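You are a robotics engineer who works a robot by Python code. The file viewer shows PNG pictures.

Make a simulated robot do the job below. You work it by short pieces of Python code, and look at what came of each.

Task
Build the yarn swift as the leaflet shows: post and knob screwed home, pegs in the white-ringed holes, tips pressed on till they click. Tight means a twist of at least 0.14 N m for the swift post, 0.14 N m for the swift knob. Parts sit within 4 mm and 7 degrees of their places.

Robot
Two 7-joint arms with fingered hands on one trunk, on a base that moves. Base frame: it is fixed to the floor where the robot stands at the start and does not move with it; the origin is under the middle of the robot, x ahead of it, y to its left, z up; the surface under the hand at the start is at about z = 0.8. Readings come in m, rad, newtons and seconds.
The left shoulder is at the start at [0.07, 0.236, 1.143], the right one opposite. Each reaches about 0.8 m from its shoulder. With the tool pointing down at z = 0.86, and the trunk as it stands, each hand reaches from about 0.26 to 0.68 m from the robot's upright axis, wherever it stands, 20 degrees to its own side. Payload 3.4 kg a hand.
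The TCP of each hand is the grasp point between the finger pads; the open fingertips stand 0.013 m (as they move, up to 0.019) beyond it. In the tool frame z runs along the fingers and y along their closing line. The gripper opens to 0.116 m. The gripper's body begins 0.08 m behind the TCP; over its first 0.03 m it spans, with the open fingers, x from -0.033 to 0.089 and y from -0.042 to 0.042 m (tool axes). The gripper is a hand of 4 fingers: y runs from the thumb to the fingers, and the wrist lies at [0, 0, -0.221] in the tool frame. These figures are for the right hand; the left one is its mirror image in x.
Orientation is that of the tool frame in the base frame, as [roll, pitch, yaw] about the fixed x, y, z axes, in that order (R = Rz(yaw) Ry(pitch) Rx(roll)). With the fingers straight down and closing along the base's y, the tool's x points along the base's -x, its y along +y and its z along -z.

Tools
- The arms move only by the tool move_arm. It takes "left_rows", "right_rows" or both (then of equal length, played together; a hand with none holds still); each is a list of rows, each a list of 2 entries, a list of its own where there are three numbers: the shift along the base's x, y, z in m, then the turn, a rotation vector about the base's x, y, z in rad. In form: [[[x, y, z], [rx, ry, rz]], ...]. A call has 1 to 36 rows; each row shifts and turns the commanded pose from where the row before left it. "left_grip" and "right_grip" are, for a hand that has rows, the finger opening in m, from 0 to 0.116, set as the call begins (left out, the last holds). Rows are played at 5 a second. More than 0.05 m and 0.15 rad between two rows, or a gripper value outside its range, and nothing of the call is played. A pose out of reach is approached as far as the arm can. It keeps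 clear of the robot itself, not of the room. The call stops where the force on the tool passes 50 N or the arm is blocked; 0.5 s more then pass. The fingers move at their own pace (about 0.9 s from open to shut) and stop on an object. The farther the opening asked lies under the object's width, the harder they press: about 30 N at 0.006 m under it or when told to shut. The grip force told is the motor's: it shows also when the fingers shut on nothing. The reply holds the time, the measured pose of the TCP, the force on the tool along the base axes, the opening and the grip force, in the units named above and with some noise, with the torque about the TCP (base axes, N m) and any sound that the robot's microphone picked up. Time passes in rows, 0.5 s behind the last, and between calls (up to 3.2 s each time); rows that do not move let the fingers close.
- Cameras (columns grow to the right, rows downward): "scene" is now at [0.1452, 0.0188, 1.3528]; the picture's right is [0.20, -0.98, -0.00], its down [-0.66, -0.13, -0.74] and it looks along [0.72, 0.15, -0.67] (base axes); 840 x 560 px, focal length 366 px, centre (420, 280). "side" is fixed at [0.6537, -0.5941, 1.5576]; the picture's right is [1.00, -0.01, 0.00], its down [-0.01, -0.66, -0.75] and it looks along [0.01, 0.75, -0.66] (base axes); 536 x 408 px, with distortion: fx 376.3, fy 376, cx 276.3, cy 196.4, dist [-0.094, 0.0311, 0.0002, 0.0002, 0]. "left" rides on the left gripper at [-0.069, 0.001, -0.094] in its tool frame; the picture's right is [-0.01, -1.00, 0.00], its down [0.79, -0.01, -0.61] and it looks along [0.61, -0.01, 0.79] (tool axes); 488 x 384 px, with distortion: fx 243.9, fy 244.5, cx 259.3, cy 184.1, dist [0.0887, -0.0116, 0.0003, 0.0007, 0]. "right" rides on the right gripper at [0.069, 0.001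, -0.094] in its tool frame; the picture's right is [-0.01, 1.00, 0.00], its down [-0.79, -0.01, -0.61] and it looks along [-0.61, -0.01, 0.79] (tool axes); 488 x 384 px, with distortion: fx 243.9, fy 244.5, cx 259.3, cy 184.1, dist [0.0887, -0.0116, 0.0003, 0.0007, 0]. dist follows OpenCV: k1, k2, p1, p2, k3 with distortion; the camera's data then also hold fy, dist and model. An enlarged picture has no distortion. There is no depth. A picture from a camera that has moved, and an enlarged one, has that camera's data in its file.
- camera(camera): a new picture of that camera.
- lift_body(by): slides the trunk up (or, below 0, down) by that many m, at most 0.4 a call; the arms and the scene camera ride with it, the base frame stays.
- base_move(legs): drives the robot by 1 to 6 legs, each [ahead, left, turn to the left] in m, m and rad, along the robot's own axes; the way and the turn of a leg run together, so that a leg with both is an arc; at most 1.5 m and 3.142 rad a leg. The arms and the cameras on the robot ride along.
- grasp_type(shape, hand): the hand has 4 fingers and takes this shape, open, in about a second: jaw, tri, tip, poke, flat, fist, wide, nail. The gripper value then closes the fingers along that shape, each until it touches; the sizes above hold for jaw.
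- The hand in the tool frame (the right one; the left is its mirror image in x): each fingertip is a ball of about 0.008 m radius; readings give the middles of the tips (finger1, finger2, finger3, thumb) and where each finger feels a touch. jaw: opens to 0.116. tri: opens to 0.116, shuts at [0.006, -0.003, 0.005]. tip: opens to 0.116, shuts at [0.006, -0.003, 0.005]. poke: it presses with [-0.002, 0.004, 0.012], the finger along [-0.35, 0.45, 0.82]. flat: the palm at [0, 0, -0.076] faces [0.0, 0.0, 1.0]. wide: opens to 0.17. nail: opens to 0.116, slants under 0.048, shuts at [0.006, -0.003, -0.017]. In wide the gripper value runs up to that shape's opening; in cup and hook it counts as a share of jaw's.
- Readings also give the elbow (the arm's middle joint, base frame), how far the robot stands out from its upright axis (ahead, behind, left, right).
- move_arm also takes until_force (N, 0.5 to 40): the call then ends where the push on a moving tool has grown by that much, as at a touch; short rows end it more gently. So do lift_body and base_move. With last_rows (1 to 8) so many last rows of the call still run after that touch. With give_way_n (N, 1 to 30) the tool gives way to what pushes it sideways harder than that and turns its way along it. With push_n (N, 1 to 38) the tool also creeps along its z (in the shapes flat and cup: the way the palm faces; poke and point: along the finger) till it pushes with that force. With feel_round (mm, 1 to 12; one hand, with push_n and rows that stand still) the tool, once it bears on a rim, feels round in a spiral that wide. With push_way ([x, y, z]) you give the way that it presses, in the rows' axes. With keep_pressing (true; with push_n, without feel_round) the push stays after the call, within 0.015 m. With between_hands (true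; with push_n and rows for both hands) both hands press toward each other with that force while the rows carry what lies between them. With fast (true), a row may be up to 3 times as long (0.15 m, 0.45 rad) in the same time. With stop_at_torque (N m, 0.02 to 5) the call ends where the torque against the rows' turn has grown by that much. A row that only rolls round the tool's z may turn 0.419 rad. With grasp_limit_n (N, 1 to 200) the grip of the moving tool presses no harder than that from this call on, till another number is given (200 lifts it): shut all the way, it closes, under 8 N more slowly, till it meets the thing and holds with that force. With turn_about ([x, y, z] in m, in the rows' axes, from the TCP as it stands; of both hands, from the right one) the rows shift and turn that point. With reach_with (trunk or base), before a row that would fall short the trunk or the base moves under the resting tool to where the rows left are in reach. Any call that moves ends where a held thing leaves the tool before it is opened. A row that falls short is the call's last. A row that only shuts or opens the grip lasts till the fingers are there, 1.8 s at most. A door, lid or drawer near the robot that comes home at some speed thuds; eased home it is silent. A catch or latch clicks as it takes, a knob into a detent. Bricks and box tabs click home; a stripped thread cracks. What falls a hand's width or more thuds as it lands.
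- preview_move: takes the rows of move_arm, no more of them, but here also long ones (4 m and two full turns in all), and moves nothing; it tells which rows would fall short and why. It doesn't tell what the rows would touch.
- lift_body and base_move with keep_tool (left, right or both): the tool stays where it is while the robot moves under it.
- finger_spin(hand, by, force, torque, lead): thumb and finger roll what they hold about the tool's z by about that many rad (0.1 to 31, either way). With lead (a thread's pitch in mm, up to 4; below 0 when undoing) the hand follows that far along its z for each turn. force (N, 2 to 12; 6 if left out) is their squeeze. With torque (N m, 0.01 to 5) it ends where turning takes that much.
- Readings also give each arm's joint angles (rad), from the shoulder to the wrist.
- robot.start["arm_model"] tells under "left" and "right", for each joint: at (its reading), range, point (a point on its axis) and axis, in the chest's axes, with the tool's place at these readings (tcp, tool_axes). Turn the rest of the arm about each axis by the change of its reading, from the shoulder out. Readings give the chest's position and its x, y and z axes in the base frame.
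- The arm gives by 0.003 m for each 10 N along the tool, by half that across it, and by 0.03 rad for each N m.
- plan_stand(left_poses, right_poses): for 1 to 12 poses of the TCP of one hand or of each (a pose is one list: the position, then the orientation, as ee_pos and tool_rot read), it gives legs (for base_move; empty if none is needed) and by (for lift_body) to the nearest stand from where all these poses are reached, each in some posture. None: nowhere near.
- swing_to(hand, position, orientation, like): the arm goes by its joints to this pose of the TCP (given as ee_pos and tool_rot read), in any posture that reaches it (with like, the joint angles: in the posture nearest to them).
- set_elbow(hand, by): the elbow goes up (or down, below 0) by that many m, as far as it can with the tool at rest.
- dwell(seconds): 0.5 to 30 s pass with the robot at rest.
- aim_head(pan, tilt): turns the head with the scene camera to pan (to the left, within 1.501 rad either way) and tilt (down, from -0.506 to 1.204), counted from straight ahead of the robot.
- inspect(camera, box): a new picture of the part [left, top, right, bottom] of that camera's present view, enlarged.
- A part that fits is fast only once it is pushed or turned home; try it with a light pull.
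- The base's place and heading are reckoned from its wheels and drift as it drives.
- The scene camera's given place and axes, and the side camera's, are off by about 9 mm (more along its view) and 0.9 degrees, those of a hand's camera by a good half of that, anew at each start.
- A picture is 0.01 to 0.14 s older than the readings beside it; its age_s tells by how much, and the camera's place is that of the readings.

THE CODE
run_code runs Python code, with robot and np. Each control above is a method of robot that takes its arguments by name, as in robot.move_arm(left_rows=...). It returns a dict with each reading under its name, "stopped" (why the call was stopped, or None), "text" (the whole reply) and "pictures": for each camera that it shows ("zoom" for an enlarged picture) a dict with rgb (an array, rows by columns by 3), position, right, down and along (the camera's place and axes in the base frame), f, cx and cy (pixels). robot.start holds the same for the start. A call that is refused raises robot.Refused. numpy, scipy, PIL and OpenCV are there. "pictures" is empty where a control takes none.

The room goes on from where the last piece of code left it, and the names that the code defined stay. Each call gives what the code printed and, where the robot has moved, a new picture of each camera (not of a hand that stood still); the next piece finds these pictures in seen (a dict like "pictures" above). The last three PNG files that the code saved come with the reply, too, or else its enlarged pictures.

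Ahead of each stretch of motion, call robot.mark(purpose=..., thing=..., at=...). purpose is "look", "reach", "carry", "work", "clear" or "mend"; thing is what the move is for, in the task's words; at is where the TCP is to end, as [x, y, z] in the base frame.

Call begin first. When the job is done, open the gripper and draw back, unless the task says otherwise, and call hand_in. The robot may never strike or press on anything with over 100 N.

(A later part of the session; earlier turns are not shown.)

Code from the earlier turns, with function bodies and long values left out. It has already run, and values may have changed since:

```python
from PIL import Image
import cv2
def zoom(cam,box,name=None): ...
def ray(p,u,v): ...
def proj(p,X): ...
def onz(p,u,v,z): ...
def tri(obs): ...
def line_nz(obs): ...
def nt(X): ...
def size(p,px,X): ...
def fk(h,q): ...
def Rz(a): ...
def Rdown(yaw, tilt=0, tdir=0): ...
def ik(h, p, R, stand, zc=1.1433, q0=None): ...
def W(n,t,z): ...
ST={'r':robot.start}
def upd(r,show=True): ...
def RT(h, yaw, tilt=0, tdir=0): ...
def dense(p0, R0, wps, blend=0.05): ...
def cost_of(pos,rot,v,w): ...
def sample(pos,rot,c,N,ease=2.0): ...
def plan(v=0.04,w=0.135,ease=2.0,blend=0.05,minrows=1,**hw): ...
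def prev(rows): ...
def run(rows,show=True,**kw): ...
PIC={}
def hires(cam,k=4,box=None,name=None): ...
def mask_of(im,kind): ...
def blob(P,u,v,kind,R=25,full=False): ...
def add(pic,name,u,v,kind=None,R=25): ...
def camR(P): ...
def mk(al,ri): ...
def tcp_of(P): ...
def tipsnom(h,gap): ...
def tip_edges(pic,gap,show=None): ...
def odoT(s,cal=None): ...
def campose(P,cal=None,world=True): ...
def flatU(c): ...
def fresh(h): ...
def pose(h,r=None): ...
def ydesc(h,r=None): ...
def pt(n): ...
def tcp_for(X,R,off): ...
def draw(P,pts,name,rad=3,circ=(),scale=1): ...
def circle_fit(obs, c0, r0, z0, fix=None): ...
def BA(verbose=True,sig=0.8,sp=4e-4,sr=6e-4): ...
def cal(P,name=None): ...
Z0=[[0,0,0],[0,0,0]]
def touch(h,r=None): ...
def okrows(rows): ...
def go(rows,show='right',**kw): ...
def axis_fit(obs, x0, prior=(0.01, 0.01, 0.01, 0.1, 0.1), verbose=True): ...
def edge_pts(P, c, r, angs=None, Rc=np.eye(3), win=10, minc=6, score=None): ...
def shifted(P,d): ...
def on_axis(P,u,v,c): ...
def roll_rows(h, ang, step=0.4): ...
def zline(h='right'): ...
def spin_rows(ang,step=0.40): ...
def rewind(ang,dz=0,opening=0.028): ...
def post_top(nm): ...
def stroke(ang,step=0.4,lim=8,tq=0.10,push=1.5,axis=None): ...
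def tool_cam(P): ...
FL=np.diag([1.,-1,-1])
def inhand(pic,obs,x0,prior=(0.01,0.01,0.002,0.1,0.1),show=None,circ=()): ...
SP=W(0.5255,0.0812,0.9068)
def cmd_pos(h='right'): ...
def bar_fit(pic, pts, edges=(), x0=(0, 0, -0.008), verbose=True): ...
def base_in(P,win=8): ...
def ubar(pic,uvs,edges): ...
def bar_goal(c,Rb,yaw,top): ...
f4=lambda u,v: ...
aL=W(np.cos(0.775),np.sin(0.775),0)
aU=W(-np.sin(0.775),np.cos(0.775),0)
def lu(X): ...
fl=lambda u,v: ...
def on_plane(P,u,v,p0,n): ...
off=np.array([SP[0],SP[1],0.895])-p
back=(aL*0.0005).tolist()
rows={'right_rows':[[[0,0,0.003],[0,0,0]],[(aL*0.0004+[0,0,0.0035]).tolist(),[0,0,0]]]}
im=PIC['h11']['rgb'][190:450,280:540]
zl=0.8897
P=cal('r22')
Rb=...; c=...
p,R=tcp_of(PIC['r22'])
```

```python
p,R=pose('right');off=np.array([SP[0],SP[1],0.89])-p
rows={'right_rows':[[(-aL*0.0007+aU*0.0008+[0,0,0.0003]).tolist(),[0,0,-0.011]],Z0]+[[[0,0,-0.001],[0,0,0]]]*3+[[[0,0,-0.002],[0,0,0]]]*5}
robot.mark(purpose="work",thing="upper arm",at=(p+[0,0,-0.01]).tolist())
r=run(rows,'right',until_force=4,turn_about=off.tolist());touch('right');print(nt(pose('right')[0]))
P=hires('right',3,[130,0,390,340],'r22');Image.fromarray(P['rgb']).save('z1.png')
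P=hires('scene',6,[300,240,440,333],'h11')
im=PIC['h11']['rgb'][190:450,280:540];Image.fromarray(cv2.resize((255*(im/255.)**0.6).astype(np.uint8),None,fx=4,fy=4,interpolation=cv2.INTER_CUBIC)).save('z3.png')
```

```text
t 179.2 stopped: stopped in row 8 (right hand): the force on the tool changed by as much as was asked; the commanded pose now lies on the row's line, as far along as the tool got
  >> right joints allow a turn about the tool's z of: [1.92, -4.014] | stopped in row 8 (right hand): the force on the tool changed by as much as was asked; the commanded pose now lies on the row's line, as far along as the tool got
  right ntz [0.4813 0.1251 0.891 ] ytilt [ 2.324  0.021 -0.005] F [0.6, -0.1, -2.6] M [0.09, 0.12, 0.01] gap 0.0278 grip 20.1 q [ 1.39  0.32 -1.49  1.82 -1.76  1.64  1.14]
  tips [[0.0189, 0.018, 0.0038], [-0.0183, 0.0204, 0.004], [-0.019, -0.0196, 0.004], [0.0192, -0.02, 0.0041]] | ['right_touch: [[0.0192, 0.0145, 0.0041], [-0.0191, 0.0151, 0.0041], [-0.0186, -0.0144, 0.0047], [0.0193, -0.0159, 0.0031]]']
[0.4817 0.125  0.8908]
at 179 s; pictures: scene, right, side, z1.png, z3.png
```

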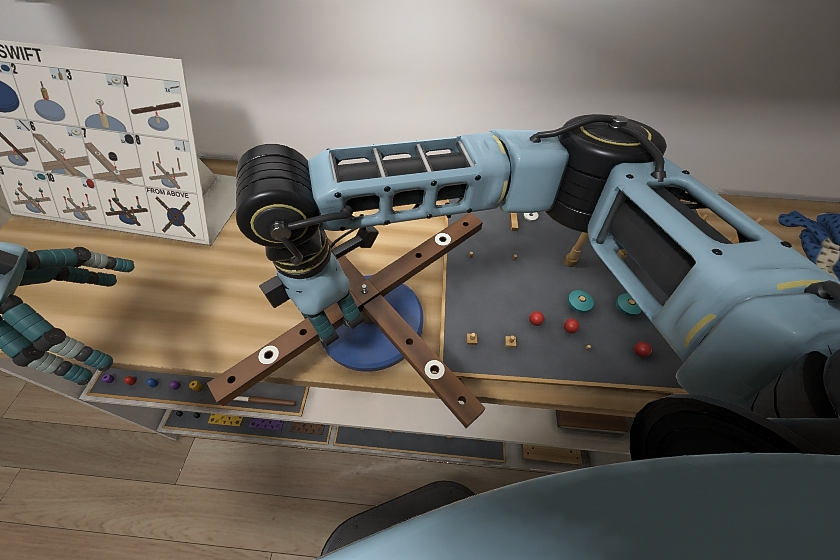

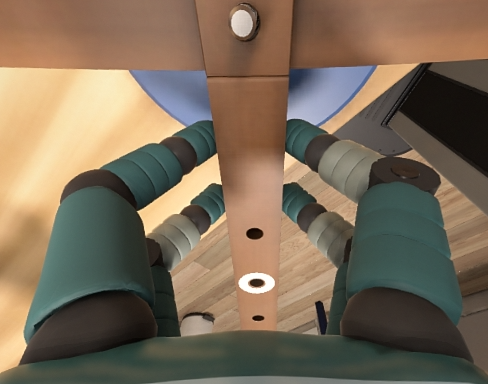

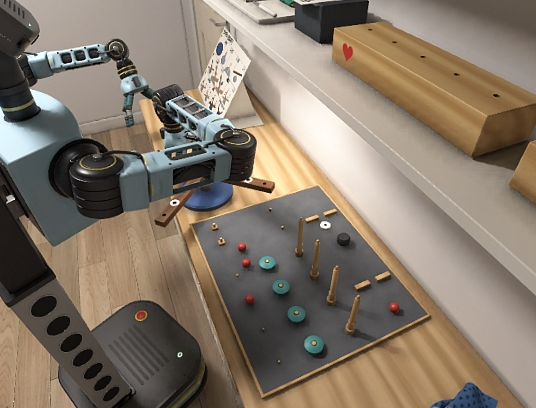

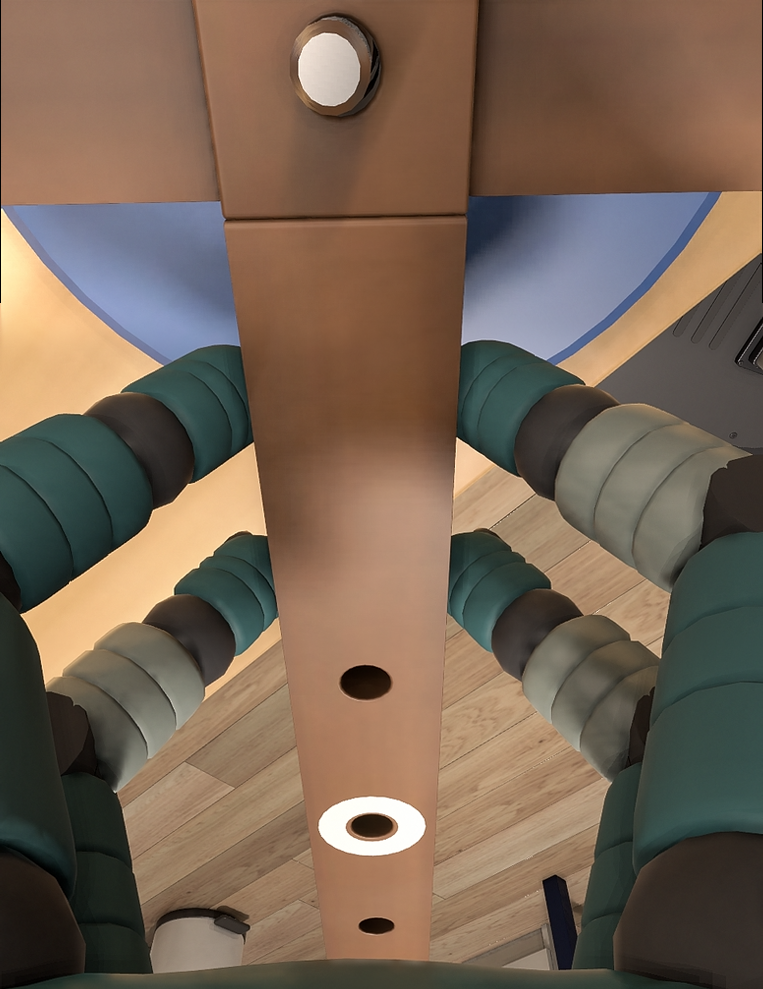

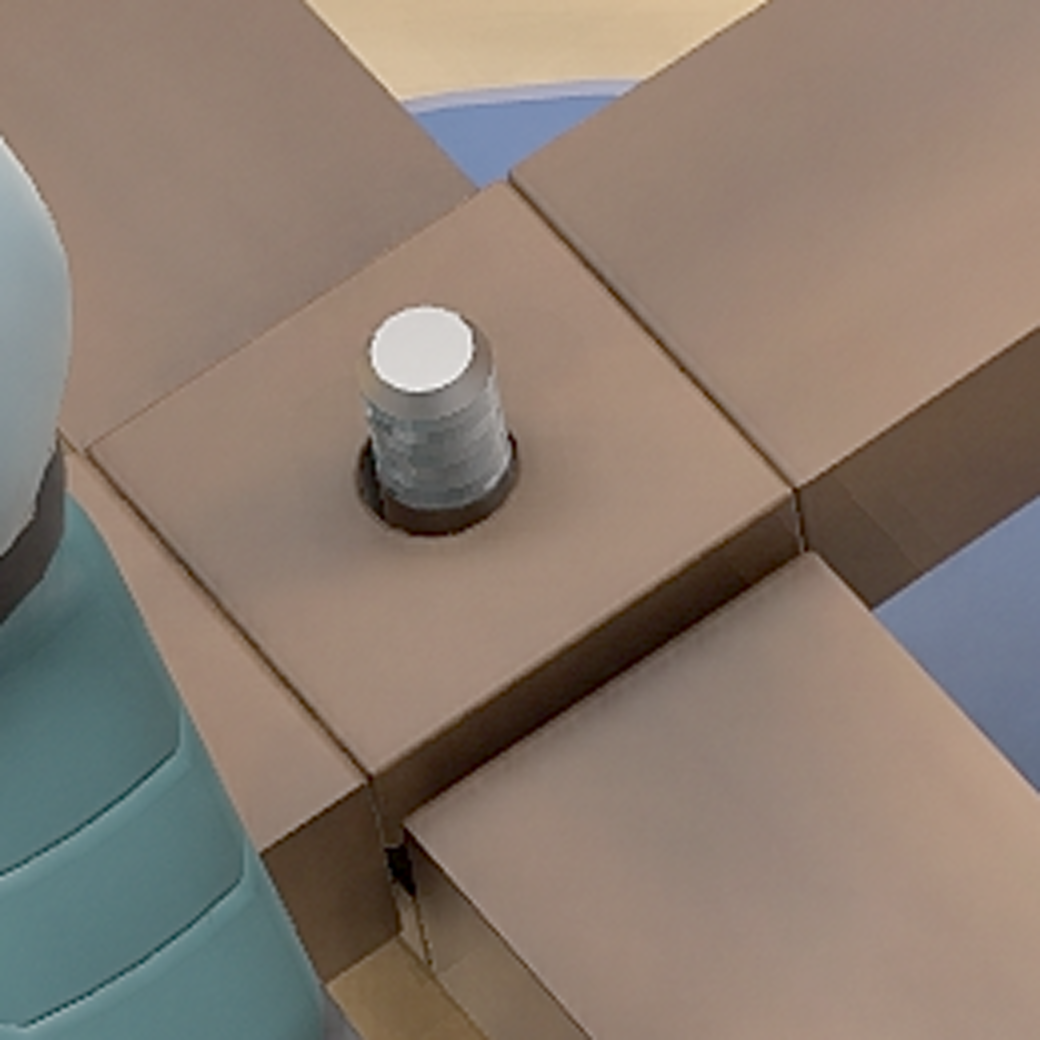

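```python
rows={'right_rows':[[[0,0,-0.002],[0,0,0]]]*6}
r=run(rows,'right',until_force=10);touch('right');print(nt(pose('right')[0]))
P=hires('scene',6,[300,240,440,333],'h11')
im=PIC['h11']['rgb'][190:450,280:540];Image.fromarray(cv2.resize((255*(im/255.)**0.6).astype(np.uint8),None,fx=4,fy=4,interpolation=cv2.INTER_CUBIC)).save('z3.png')
```

```text
t 181.4 stopped: stopped in row 6 (right hand): the force on the tool changed by as much as was asked; the commanded pose now lies on the row's line, as far along as the tool got
  >> right joints allow a turn about the tool's z of: [1.92, -4.014] | stopped in row 6 (right hand): the force on the tool changed by as much as was asked; the commanded pose now lies on the row's line, as far along as the tool got
  right ntz [0.4814 0.1255 0.8834] ytilt [ 2.324  0.025 -0.011] F [-0.2, 0.6, 1.7] M [0.0, -0.04, 0.0] gap 0.0281 grip 20.4 q [ 1.38  0.32 -1.5   1.81 -1.77  1.64  1.14]
  tips [[0.0189, 0.018, 0.0038], [-0.0189, 0.019, 0.0035], [-0.019, -0.0196, 0.004], [0.019, -0.0198, 0.0029]] | ['right_touch: [[0.0184, 0.0141, 0.0044], [-0.0183, 0.0151, 0.0036], [-0.019, -0.0151, 0.0038], [0.0191, -0.0162, 0.003]]']
[0.4821 0.1255 0.8831]
at 181 s; pictures: scene, right, side, z3.png
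```

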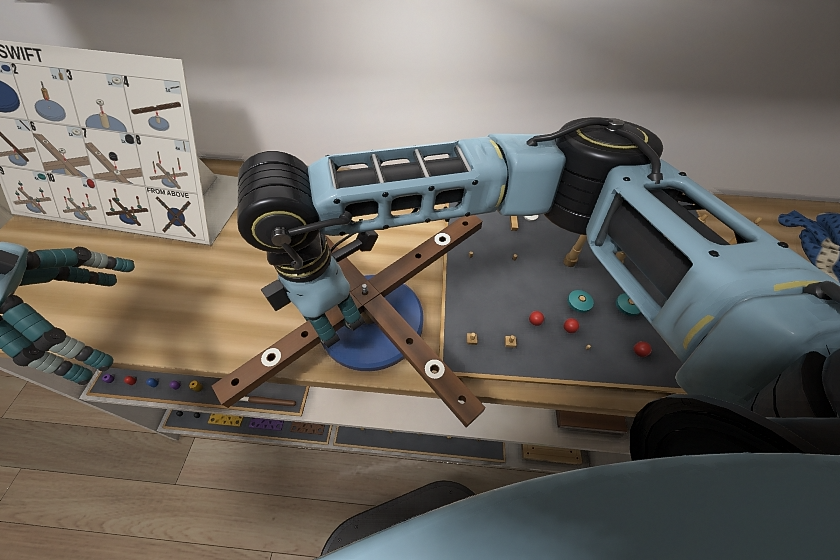

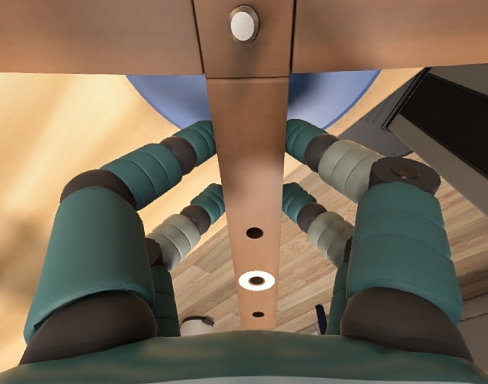

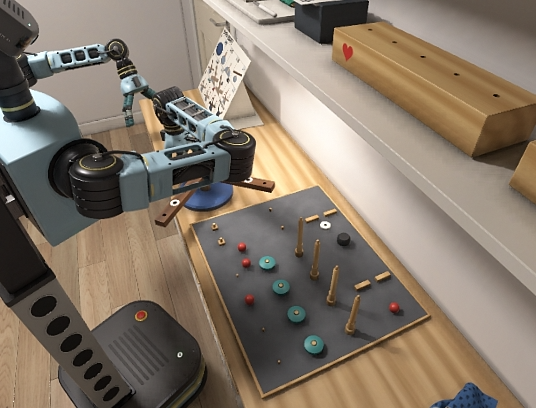

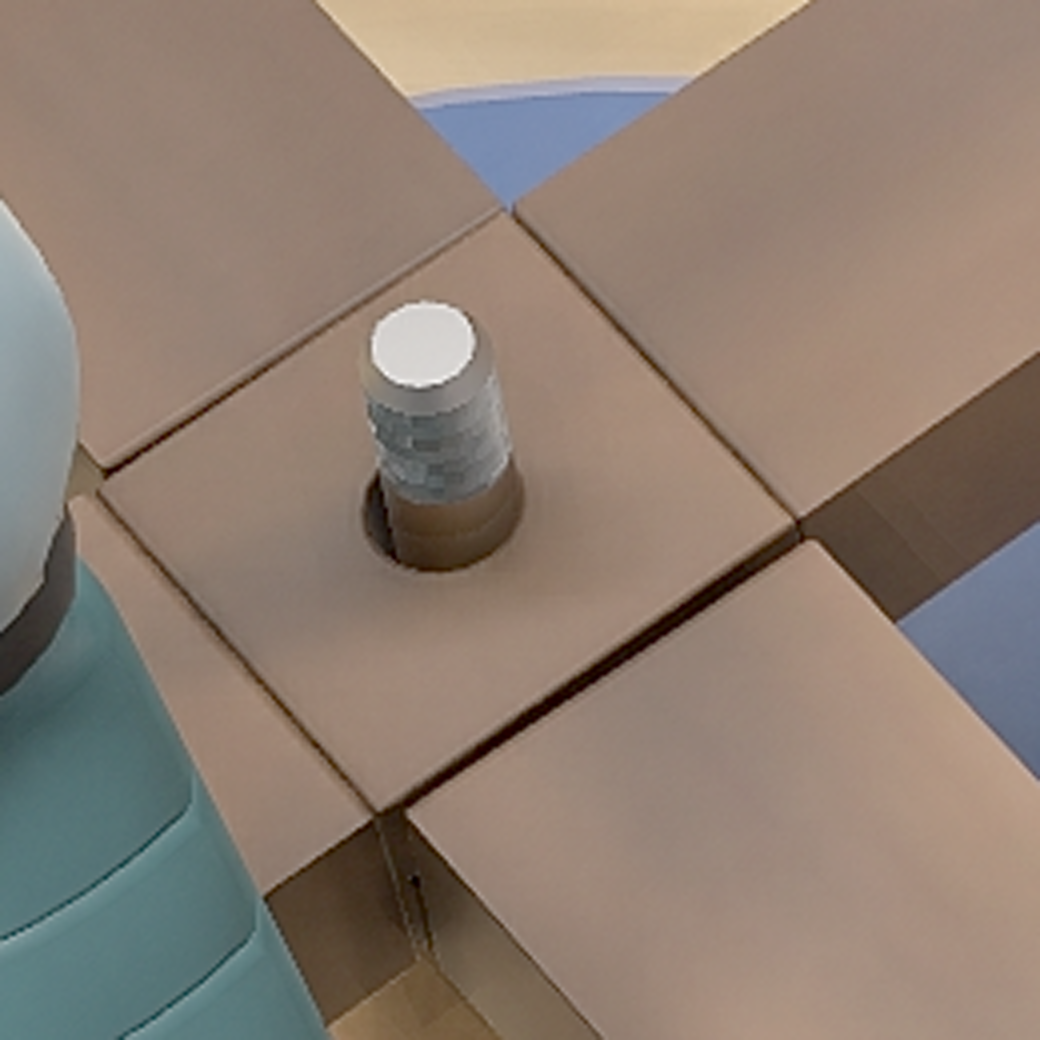

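```python
p,R=pose('right')
robot.mark(purpose="clear",thing="upper arm",at=(p+[0,0,0.06]).tolist())
r=upd(robot.grasp_type(shape="nail",hand="right"),'right');touch('right')
wf=pt('wfar');RR=RT('right',1.5*np.pi+0.10)
g=tcp_for([wf[0],wf[1],0.85],RR,[0.019,0,0]);print(nt(g))
robot.mark(purpose="reach",thing="washer",at=g.tolist())
p,R=pose('right')
wps=[(p+[0,0,0.065],R,0.03),(W(0.62,-0.04,0.955),RT('right',3.5),0.08),(W(0.77,-0.18,0.93),RR,0.04),(g+[0,0,0.03],RR,0.02),(g,RR)]
r=go(plan(v=0.04,right=wps),right_grip=0.038);touch('right');print(nt(pose('right')[0]))
P=hires('right',4,[130,20,390,240],'r24');Image.fromarray(P['rgb']).save('z1.png')
P=hires('scene',3,[170,180,510,440],'h12');Image.fromarray(P['rgb']).save('z2.png')
zoom('side',[285,170,374,238],'z3.png');
```

```text
t 182.3 stopped: None
  right ntz [0.4827 0.1257 0.8826] ytilt [ 2.324  0.024 -0.006] F [-1.0, -0.3, 0.0] M [0.03, 0.05, -0.01] gap 0.1126 grip 0.1 q [ 1.37  0.32 -1.51  1.81 -1.78  1.63  1.14]
  tips [[0.0189, 0.063, 0.0061], [-0.0189, 0.0609, 0.0059], [-0.0181, -0.0632, 0.0055], [0.0188, -0.0622, 0.0053]] | []
[ 0.7841 -0.2251  0.85  ]
rows 25
t 188.5 stopped: None
  >> right joints allow a turn about the tool's z of: [5.585, -0.175]
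  right ntz [ 0.7852 -0.2257  0.8487] ytilt [-1.468  0.002 -0.009] F [-0.5, -0.4, 0.7] M [-0.04, 0.0, -0.01] gap 0.0376 grip 0.0 q [ 1.28  1.04 -1.37  1.2  -1.69  1.47 -2.67]
  tips [[0.019, 0.026, -0.0162], [-0.0187, 0.0262, -0.0168], [-0.0188, -0.0263, -0.0159], [0.0189, -0.0261, -0.0162]] | []
[ 0.7848 -0.2255  0.8501]
at 188 s; pictures: scene, right, side, z1.png, z2.png, z3.png
```

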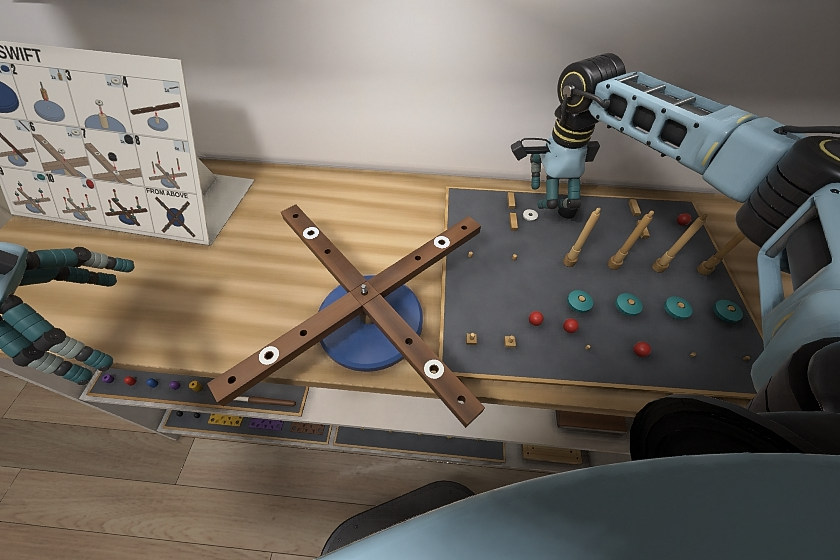

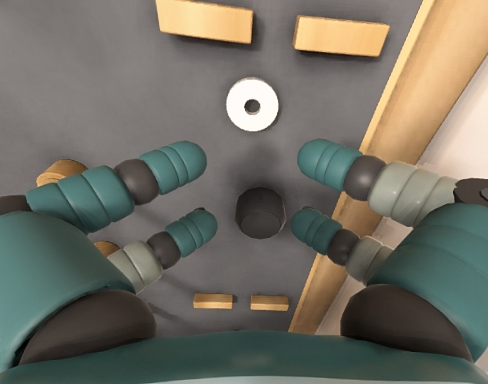

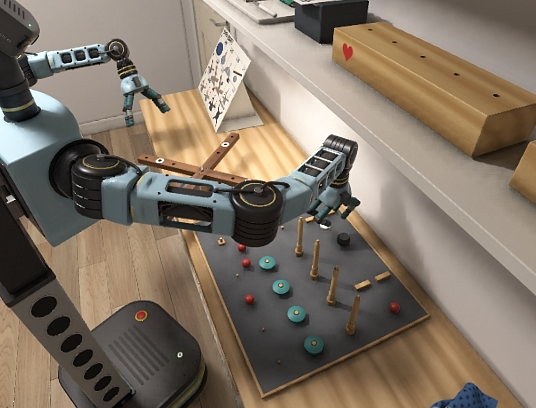

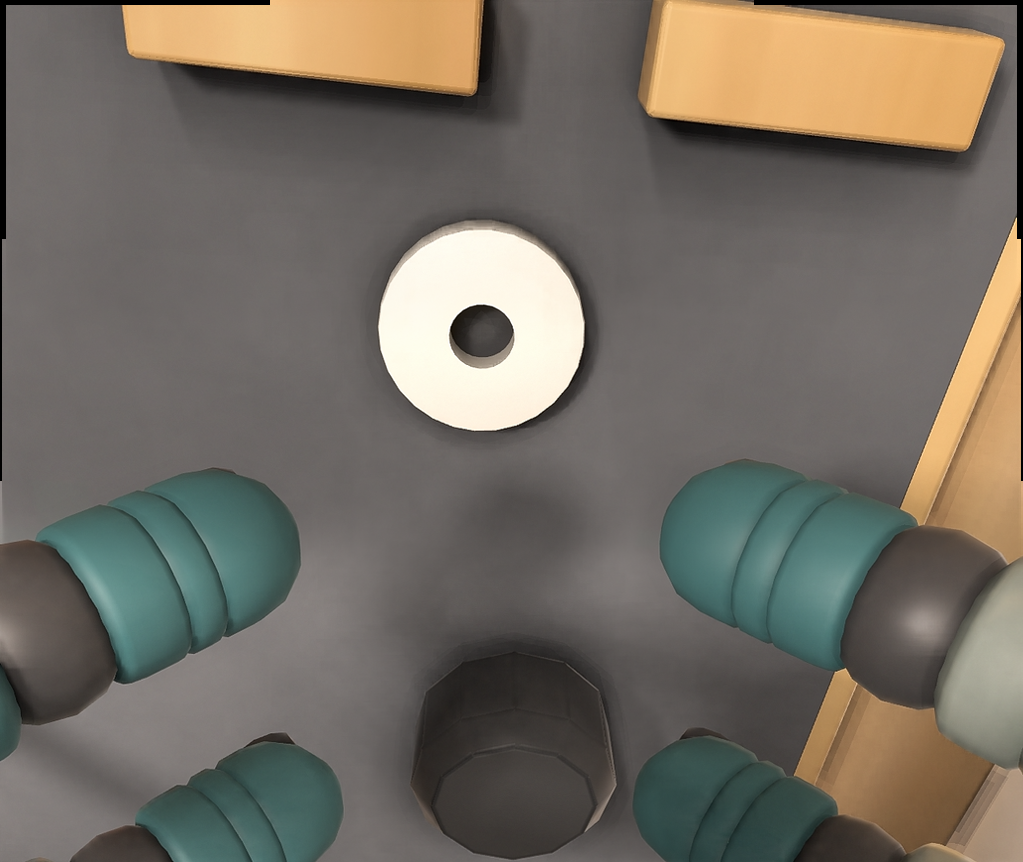

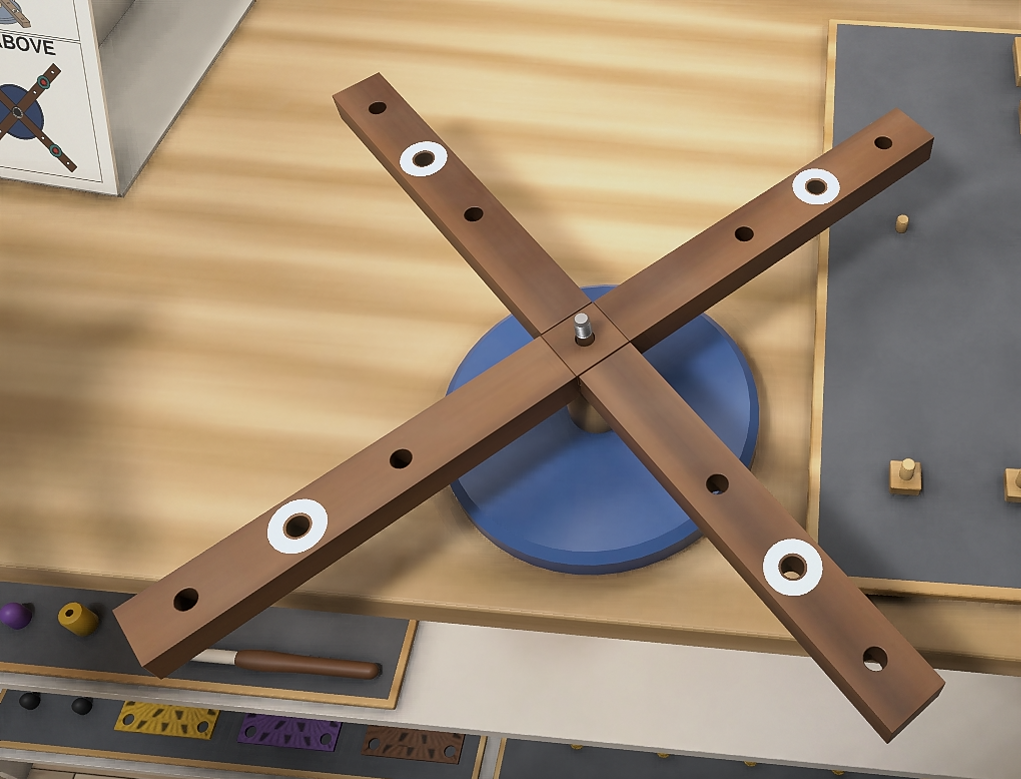

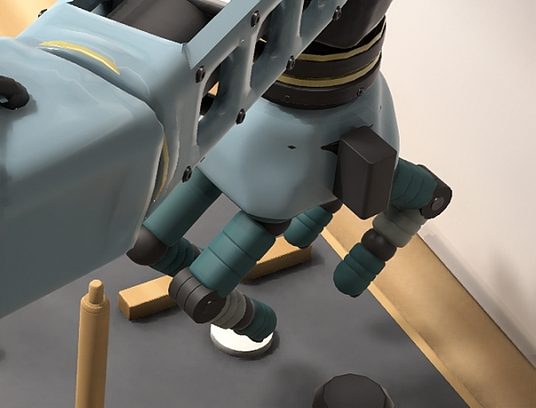

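```python
P=cal('r24')
X=onz(P,482,336,0.813);print(nt(X))
uv=edge_pts(P,X,0.0142,win=10)
print(len(uv))
x,res=circle_fit([(P,uv)],X,0.0142,0.813,fix=[2]);print(nt(x[:3]),x[3],res)
draw(P,[X],'a.png',circ=[(X,0.0142),(X,0.0045),(X-[0,0,0.005],0.0142)])
print(nt(tcp_of(PIC['r24'])[0]), nt(pose('right')[0]))
print(ST['r']['text'])
```

```text
[ 0.7826 -0.2049  0.813 ]
48
[ 0.7824 -0.2048  0.813 ] 0.014445262313626084 0.74
[ 0.7848 -0.2255  0.8501] [ 0.7848 -0.2255  0.8501]
clock: 188.5
left_ee_pos: [0.2497, 0.5093, 0.9544]
left_tool_rot: [-3.14, -0.53, -0.848]
left_wrist_force: [0.5, 0.1, -0.2]
left_moment: [-0.01, 0.02, -0.01]
left_finger_gap: 0.1158
left_finger_force: 0.1
left_shape: tri
left_fingertips: [[-0.0191, 0.0659, 0.0053], [0.0187, 0.0654, 0.0041], [0.0185, -0.066, 0.005], [-0.0197, -0.0653, 0.004]]
left_joint angles: [1.436, 1.251, -1.41, 1.794, -1.121, 1.388, 0.401]
left_elbow: [-0.1082, 0.4758, 1.1369]
right_ee_pos: [0.8103, 0.1044, 0.8487]
right_tool_rot: [3.141, 0.009, 2.082]
right_wrist_force: [-0.5, -0.4, 0.7]
right_moment: [-0.04, 0.0, -0.01]
right_finger_gap: 0.0376
right_finger_force: 0.0
right_shape: nail
right_fingertips: [[0.019, 0.026, -0.0162], [-0.0187, 0.0262, -0.0168], [-0.0188, -0.0263, -0.0159], [0.0189, -0.0261, -0.0162]]
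right_joint angles: [1.283, 1.044, -1.374, 1.204, -1.693, 1.471, -2.672]
right_elbow: [0.6149, -0.1298, 1.1045]
right joints allow a turn about the tool's z of: [5.585, -0.175]
trunk travel left (down, up): [-0.653, 0.287]
robot x, y, heading: [0.1259, 0.0077, 0.825]
stands out: [0.612, 0.263, 0.552, 0.523]
chest position: [0.1267, 0.0156, 1.1463]
chest axes: [[0.6791, 0.734, -0.0027], [-0.734, 0.6791, 0.0002], [0.0019, 0.0018, 1.0]]
head pan, tilt: [-0.353, 0.949]
at 188 s; pictures: a.png
```

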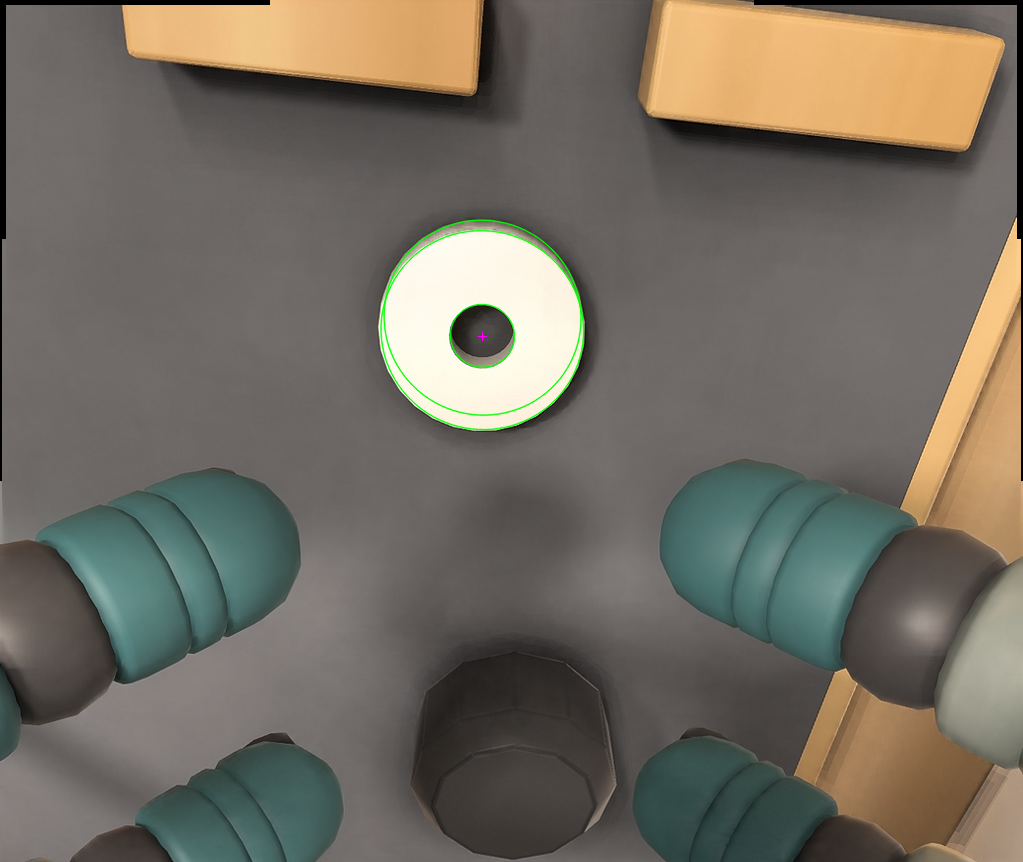

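```python
Xw=W(0.7824,-0.2050,0.807)
RR=RT('right',1.5*np.pi+0.10)
pg=tcp_for(Xw,RR,[0.019,0,0]);pg[2]=0.807
robot.mark(purpose='reach',thing='second washer',at=[float(pg[0]),float(pg[1]),0.800])
go(plan(v=0.012,right=[(pg,RR)]));touch('right')
print(nt(pose('right')[0]),nt(pg))
P=hires('right',3,[120,20,400,260],'r25');P=cal('r25')
draw(P,[],'a.png',circ=[(Xw+[0,0,0.006],0.0142),(Xw+[0,0,0.006],0.0045)])
```

```text
rows 6
t 190.0 stopped: None
  >> right joints allow a turn about the tool's z of: [5.585, -0.175]
  right ntz [ 0.7837 -0.2236  0.8065] ytilt [-1.471 -0.005  0.008] F [0.0, 0.2, 0.3] M [0.01, 0.01, -0.02] gap 0.0376 grip 0.1 q [ 1.21  1.   -1.39  1.14 -1.69  1.38 -2.7 ]
  tips [[0.019, 0.026, -0.0162], [-0.0187, 0.0262, -0.0168], [-0.0188, -0.0263, -0.0159], [0.0189, -0.0261, -0.0162]] | []
[ 0.7845 -0.2239  0.8066] [ 0.7843 -0.2239  0.807 ]
at 190 s; pictures: scene, right, side, a.png
```

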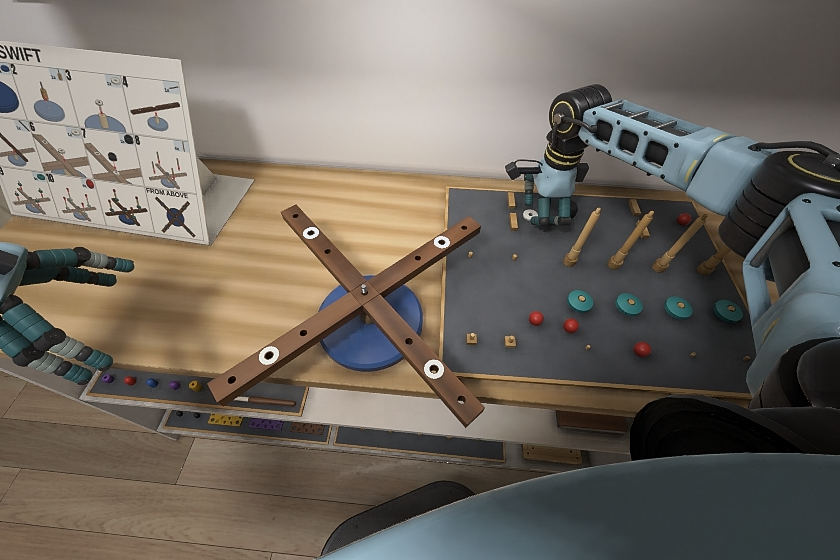

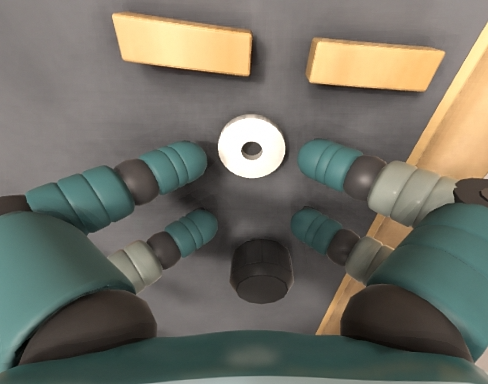

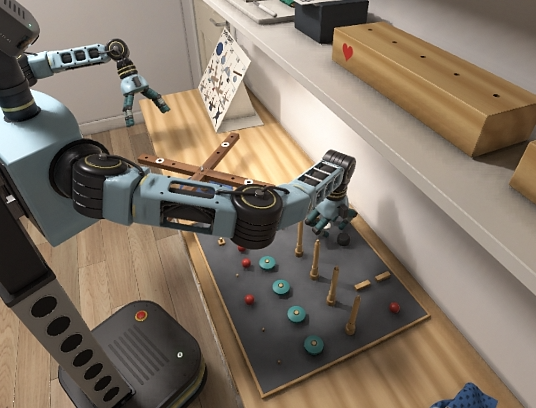

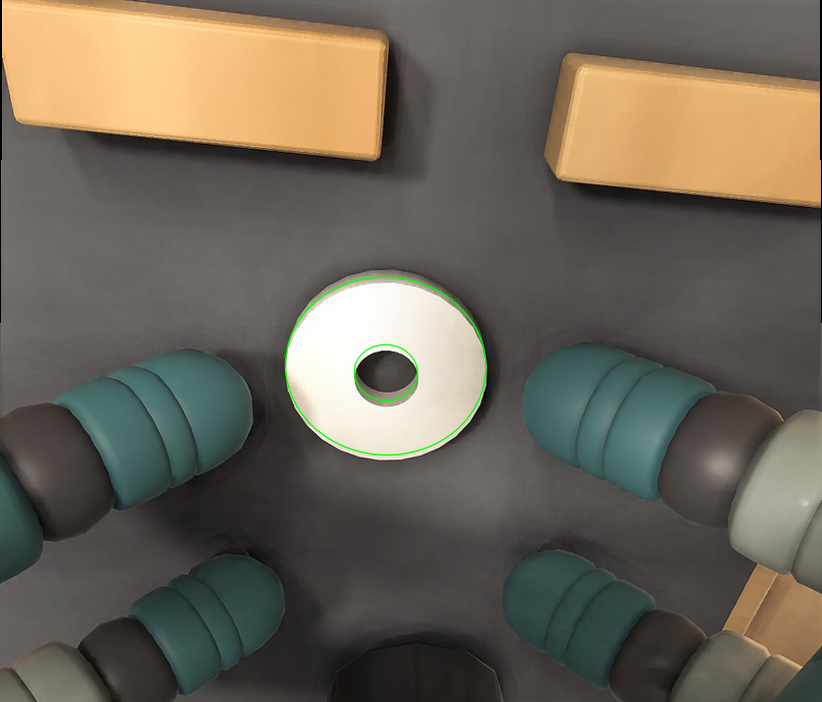

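```python
T=tool_cam(PIC['r25'])
for zz in (0.005,0.0064,0.008): print(FL@onz(T,386,378,zz))
Xm=onz(cal('r25'),386,378,0.813);print(nt(Xm))
off=FL@onz(T,386,378,0.0064)
d=RR@np.array([off[0]-0.019,off[1],0]);print(nt(d))
rows=[[[d[0]/2,d[1]/2,-0.002],[0,0,0]]]*2+[[[0,0,-0.0015],[0,0,0]]]*6
go({'right_rows':rows},until_force=2.5);touch('right')
```

```text
[ 0.0175 -0.0002 -0.005 ]
[ 0.0183 -0.0002 -0.0064]
[ 0.0192 -0.0002 -0.008 ]
[ 0.7825 -0.2058  0.813 ]
[-0.0001 -0.0007  0.    ]
rows 8
t 191.5 stopped: stopped in row 5 (right hand): the force on the tool changed by as much as was asked; the commanded pose now lies on the row's line, as far along as the tool got
  >> right joints allow a turn about the tool's z of: [5.585, -0.175] | stopped in row 5 (right hand): the force on the tool changed by as much as was asked; the commanded pose now lies on the row's line, as far along as the tool got
  right ntz [ 0.783  -0.2222  0.8021] ytilt [-1.468 -0.004  0.008] F [-0.9, 0.7, 0.0] M [-0.04, 0.05, -0.03] gap 0.0372 grip 0.0 q [ 1.22  1.   -1.43  1.14 -1.67  1.35 -2.7 ]
  tips [[0.019, 0.026, -0.0162], [-0.0187, 0.0262, -0.0168], [-0.0188, -0.0263, -0.0159], [0.0189, -0.0261, -0.0162]] | []
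at 192 s; pictures: scene, right, side
```

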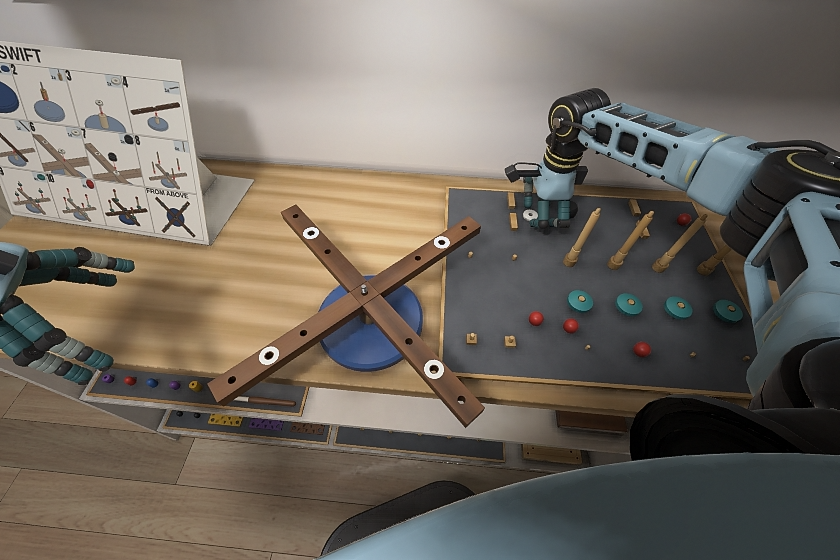

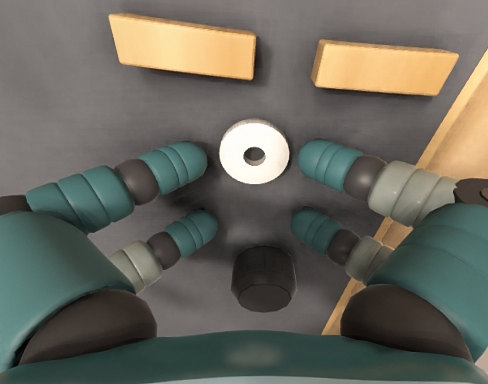

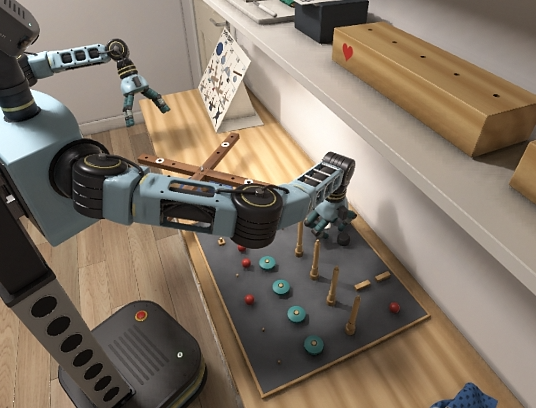

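```python
P=hires('right',3,[120,20,400,260],'r26');T=tool_cam(P)
p,R=pose('right');print(nt(p))
zz=0.813-p[2]
X=onz(T,395,395,zz)
uv=edge_pts(T,[0.0175,0,zz],0.0045,win=14)
x,res=circle_fit([(T,uv)],[0.0175,0,zz],0.0045,zz,fix=[2]);print(FL@x[:3],x[3],res)
draw(T,[],'a.png',circ=[(x[:3],0.0142),(x[:3],0.0045),(FL@np.array([0.019,0.026,-0.0162]),0.008),(FL@np.array([0.019,-0.026,-0.0162]),0.008)])
```

```text
[ 0.7825 -0.2239  0.8006]
[ 0.0189  0.001  -0.0124] 0.004512431509138571 0.05
at 192 s; pictures: a.png
```

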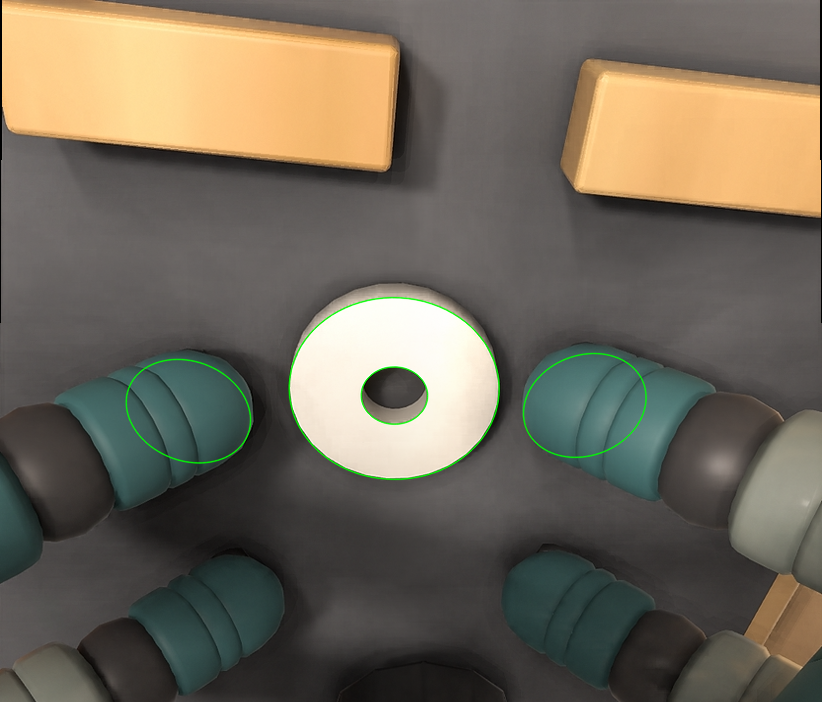

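```python
robot.mark(purpose='reach',thing='second washer',at=[float(v) for v in pose('right')[0]])
r=run({'right_rows':[Z0]*2},'right',push_n=3);touch('right')
r=run({'right_rows':[Z0]*6},'right',right_grip=0.0,grasp_limit_n=5,push_n=3);touch('right')
P=hires('right',3,[120,20,400,260],'r27');Image.fromarray(P['rgb']).save('a.png')
```

```text
t 192.1 stopped: None
  >> right joints allow a turn about the tool's z of: [5.585, -0.175]
  right ntz [ 0.7828 -0.2221  0.8019] ytilt [-1.471 -0.003  0.01 ] F [-0.2, -0.1, 3.5] M [-0.01, 0.0, 0.01] gap 0.0371 grip 0.1 q [ 1.22  1.   -1.43  1.14 -1.67  1.35 -2.7 ]
  tips [[0.019, 0.026, -0.0162], [-0.0187, 0.0262, -0.0168], [-0.0188, -0.0263, -0.0159], [0.0189, -0.0261, -0.0162]] | ['right_mean force: [0.04, -0.22, 2.07]', 'right_touch: [[0.0147, 0.0247, -0.0078], -, [-0.0221, -0.0251, -0.0069], -]']
t 194.5 stopped: None
  >> right joints allow a turn about the tool's z of: [5.585, -0.175]
  right ntz [ 0.7822 -0.2226  0.801 ] ytilt [-1.47  -0.002  0.008] F [0.3, -1.3, 4.9] M [0.06, 0.05, -0.07] gap 0.0134 grip 5.0 q [ 1.22  1.   -1.43  1.13 -1.66  1.35 -2.7 ]
  tips [[0.0189, 0.0189, -0.0186], [-0.0181, 0.0066, -0.0192], [-0.0184, -0.0068, -0.0195], [0.0187, -0.0163, -0.0191]] | ['right_mean force: [0.16, -0.44, 2.93]', 'right_touch: [[0.0178, 0.0151, -0.0106], -, -, [0.0182, -0.0122, -0.0126]]']
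at 195 s; pictures: scene, right, side, a.png
```

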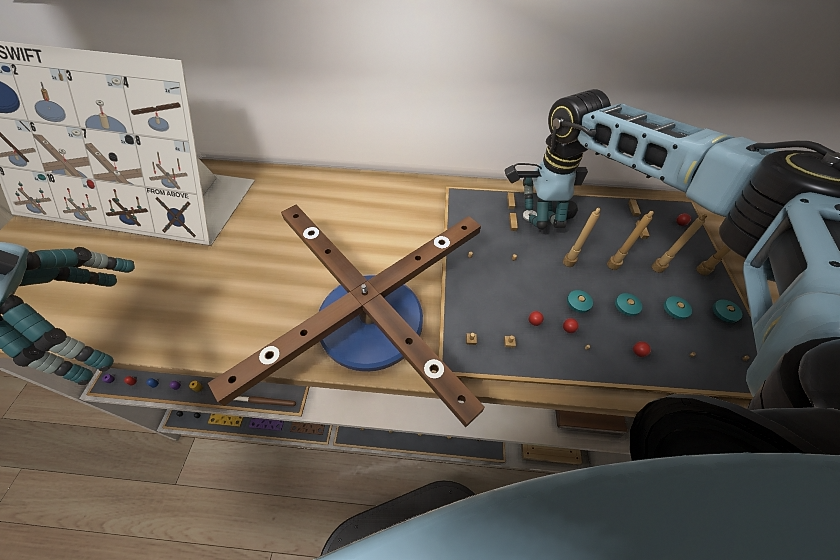

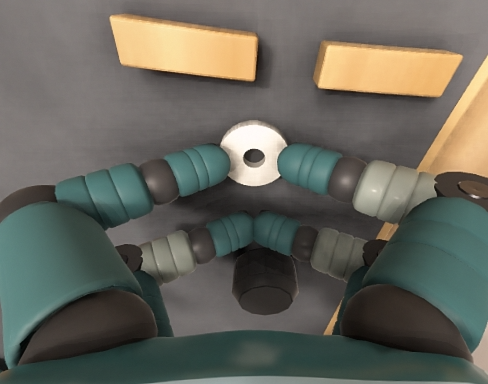

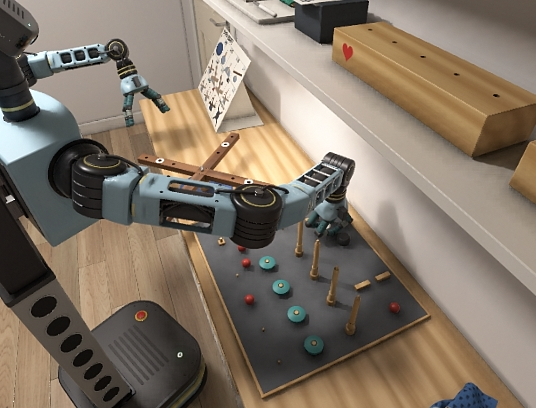

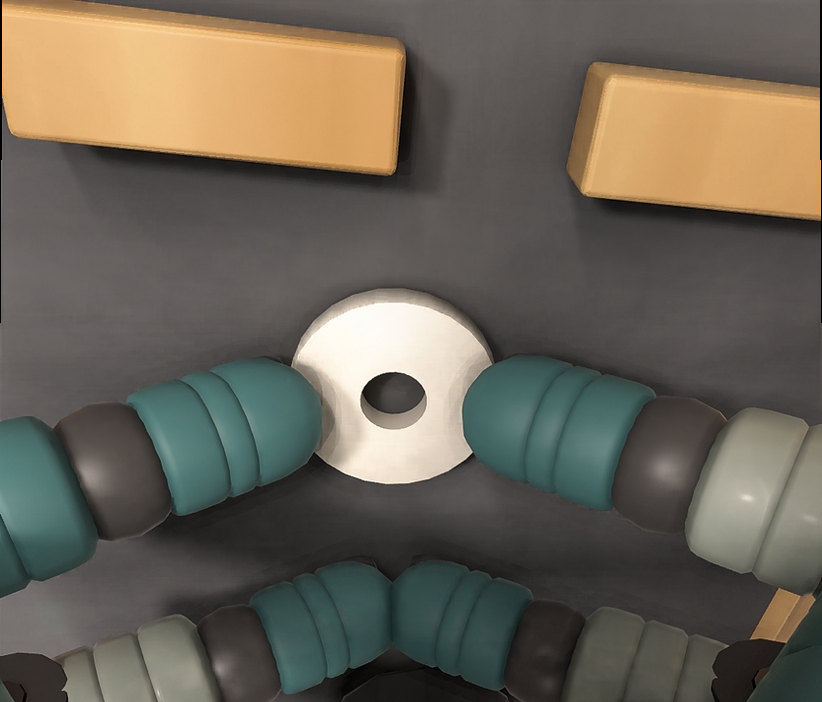

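```python
robot.mark(purpose='carry',thing='second washer',at=[float(v) for v in W(SP[0],SP[1]-0.019,0.90)])
rows=[[[0,0,dz],[0,0,0]] for dz in (0.003,0.006,0.008,0.008,0.008,0.008,0.008,0.006)]
go({'right_rows':rows});touch('right')
P=hires('right',4,[170,90,340,220],'r28');Image.fromarray(P['rgb']).save('a.png')
```

```text
rows 8
t 196.5 stopped: None
  >> right joints allow a turn about the tool's z of: [5.585, -0.349]
  right ntz [ 0.7823 -0.2218  0.8523] ytilt [-1.47  -0.002  0.007] F [-0.5, 0.1, 0.2] M [0.01, 0.01, 0.01] gap 0.0116 grip 4.9 q [ 1.3   1.06 -1.4   1.22 -1.66  1.46 -2.67]
  tips [[0.0182, 0.0169, -0.0191], [-0.0187, 0.0064, -0.018], [-0.0192, -0.0063, -0.0178], [0.0194, -0.0164, -0.0181]] | ['right_touch: [[0.0171, 0.0146, -0.0099], -, -, [0.0165, -0.0141, -0.0102]]']
at 197 s; pictures: scene, right, side, a.png
```

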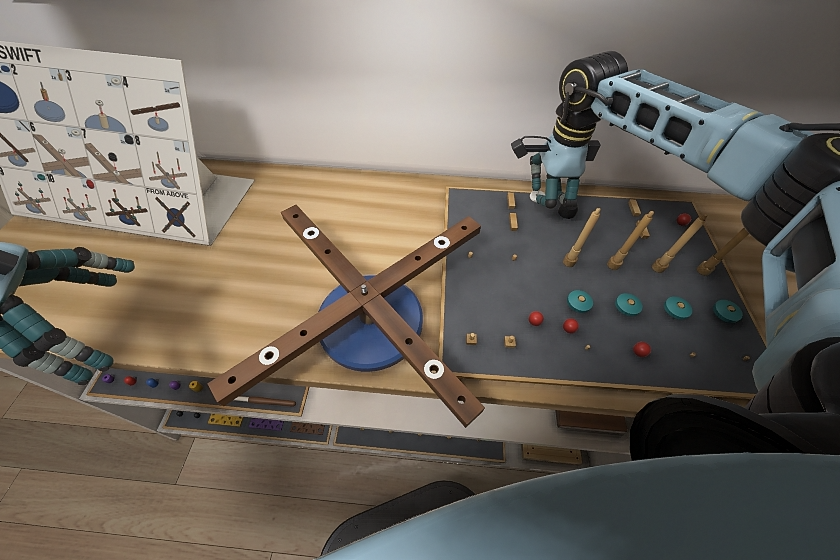

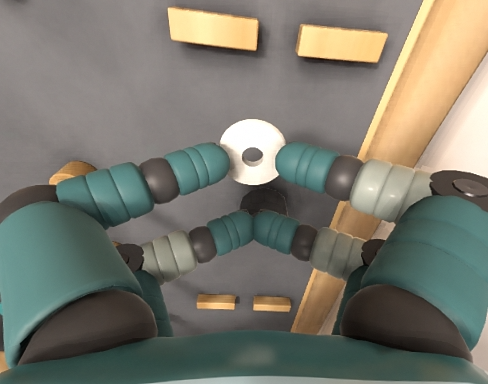

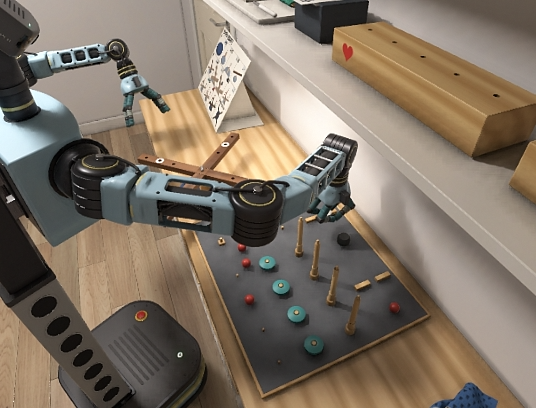

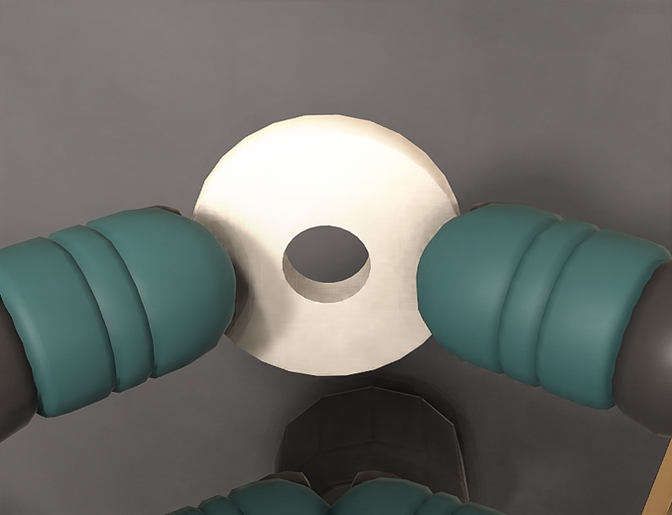

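```python
T=tool_cam(PIC['r28'])
c0=np.array([0.0183,0.0002,0.0125])
c0=onz(T,326.5,264,0.0125);print(FL@c0)
h_top=edge_pts(T,c0,0.0045,win=6,minc=4)
o_top=edge_pts(T,c0,0.0142,angs=np.linspace(np.pi-0.7,np.pi+0.7,12),win=8)
o_bot=edge_pts(T,c0-[0,0,0.004],0.0142,angs=np.linspace(-0.9,0.9,12),win=10)
h_bot=edge_pts(T,c0-[0,0,0.004],0.0045,angs=np.linspace(np.pi-0.8,np.pi+0.8,8),win=8)
print(len(h_top),len(o_top),len(o_bot),len(h_bot))
for th in (0.003,0.004,0.005):
    c,a=inhand('r28',[('c',0,0.0045,h_top),('c',0,0.0142,o_top),('c',-th,0.0142,o_bot),('c',-th,0.0045,h_bot)],FL@c0,prior=(0.01,0.01,0.002,0.1,0.1),show='a%d.png'%(th*1000),circ=[(0,0.0045),(0,0.0142),(-th,0.0142),(-th,0.0045)])
```

```text
[ 0.0188  0.0003 -0.0125]
47 12 12 8
 in tool: point [ 0.0202  0.0003 -0.0148] up axis [-0.0379 -0.0173 -0.9991]
 in tool: point [ 0.019   0.0003 -0.0129] up axis [ 0.0021 -0.0198 -0.9998]
 in tool: point [ 0.018   0.0002 -0.0113] up axis [ 0.0439 -0.0192 -0.9989]
at 197 s; pictures: a3.png, a4.png, a5.png
```

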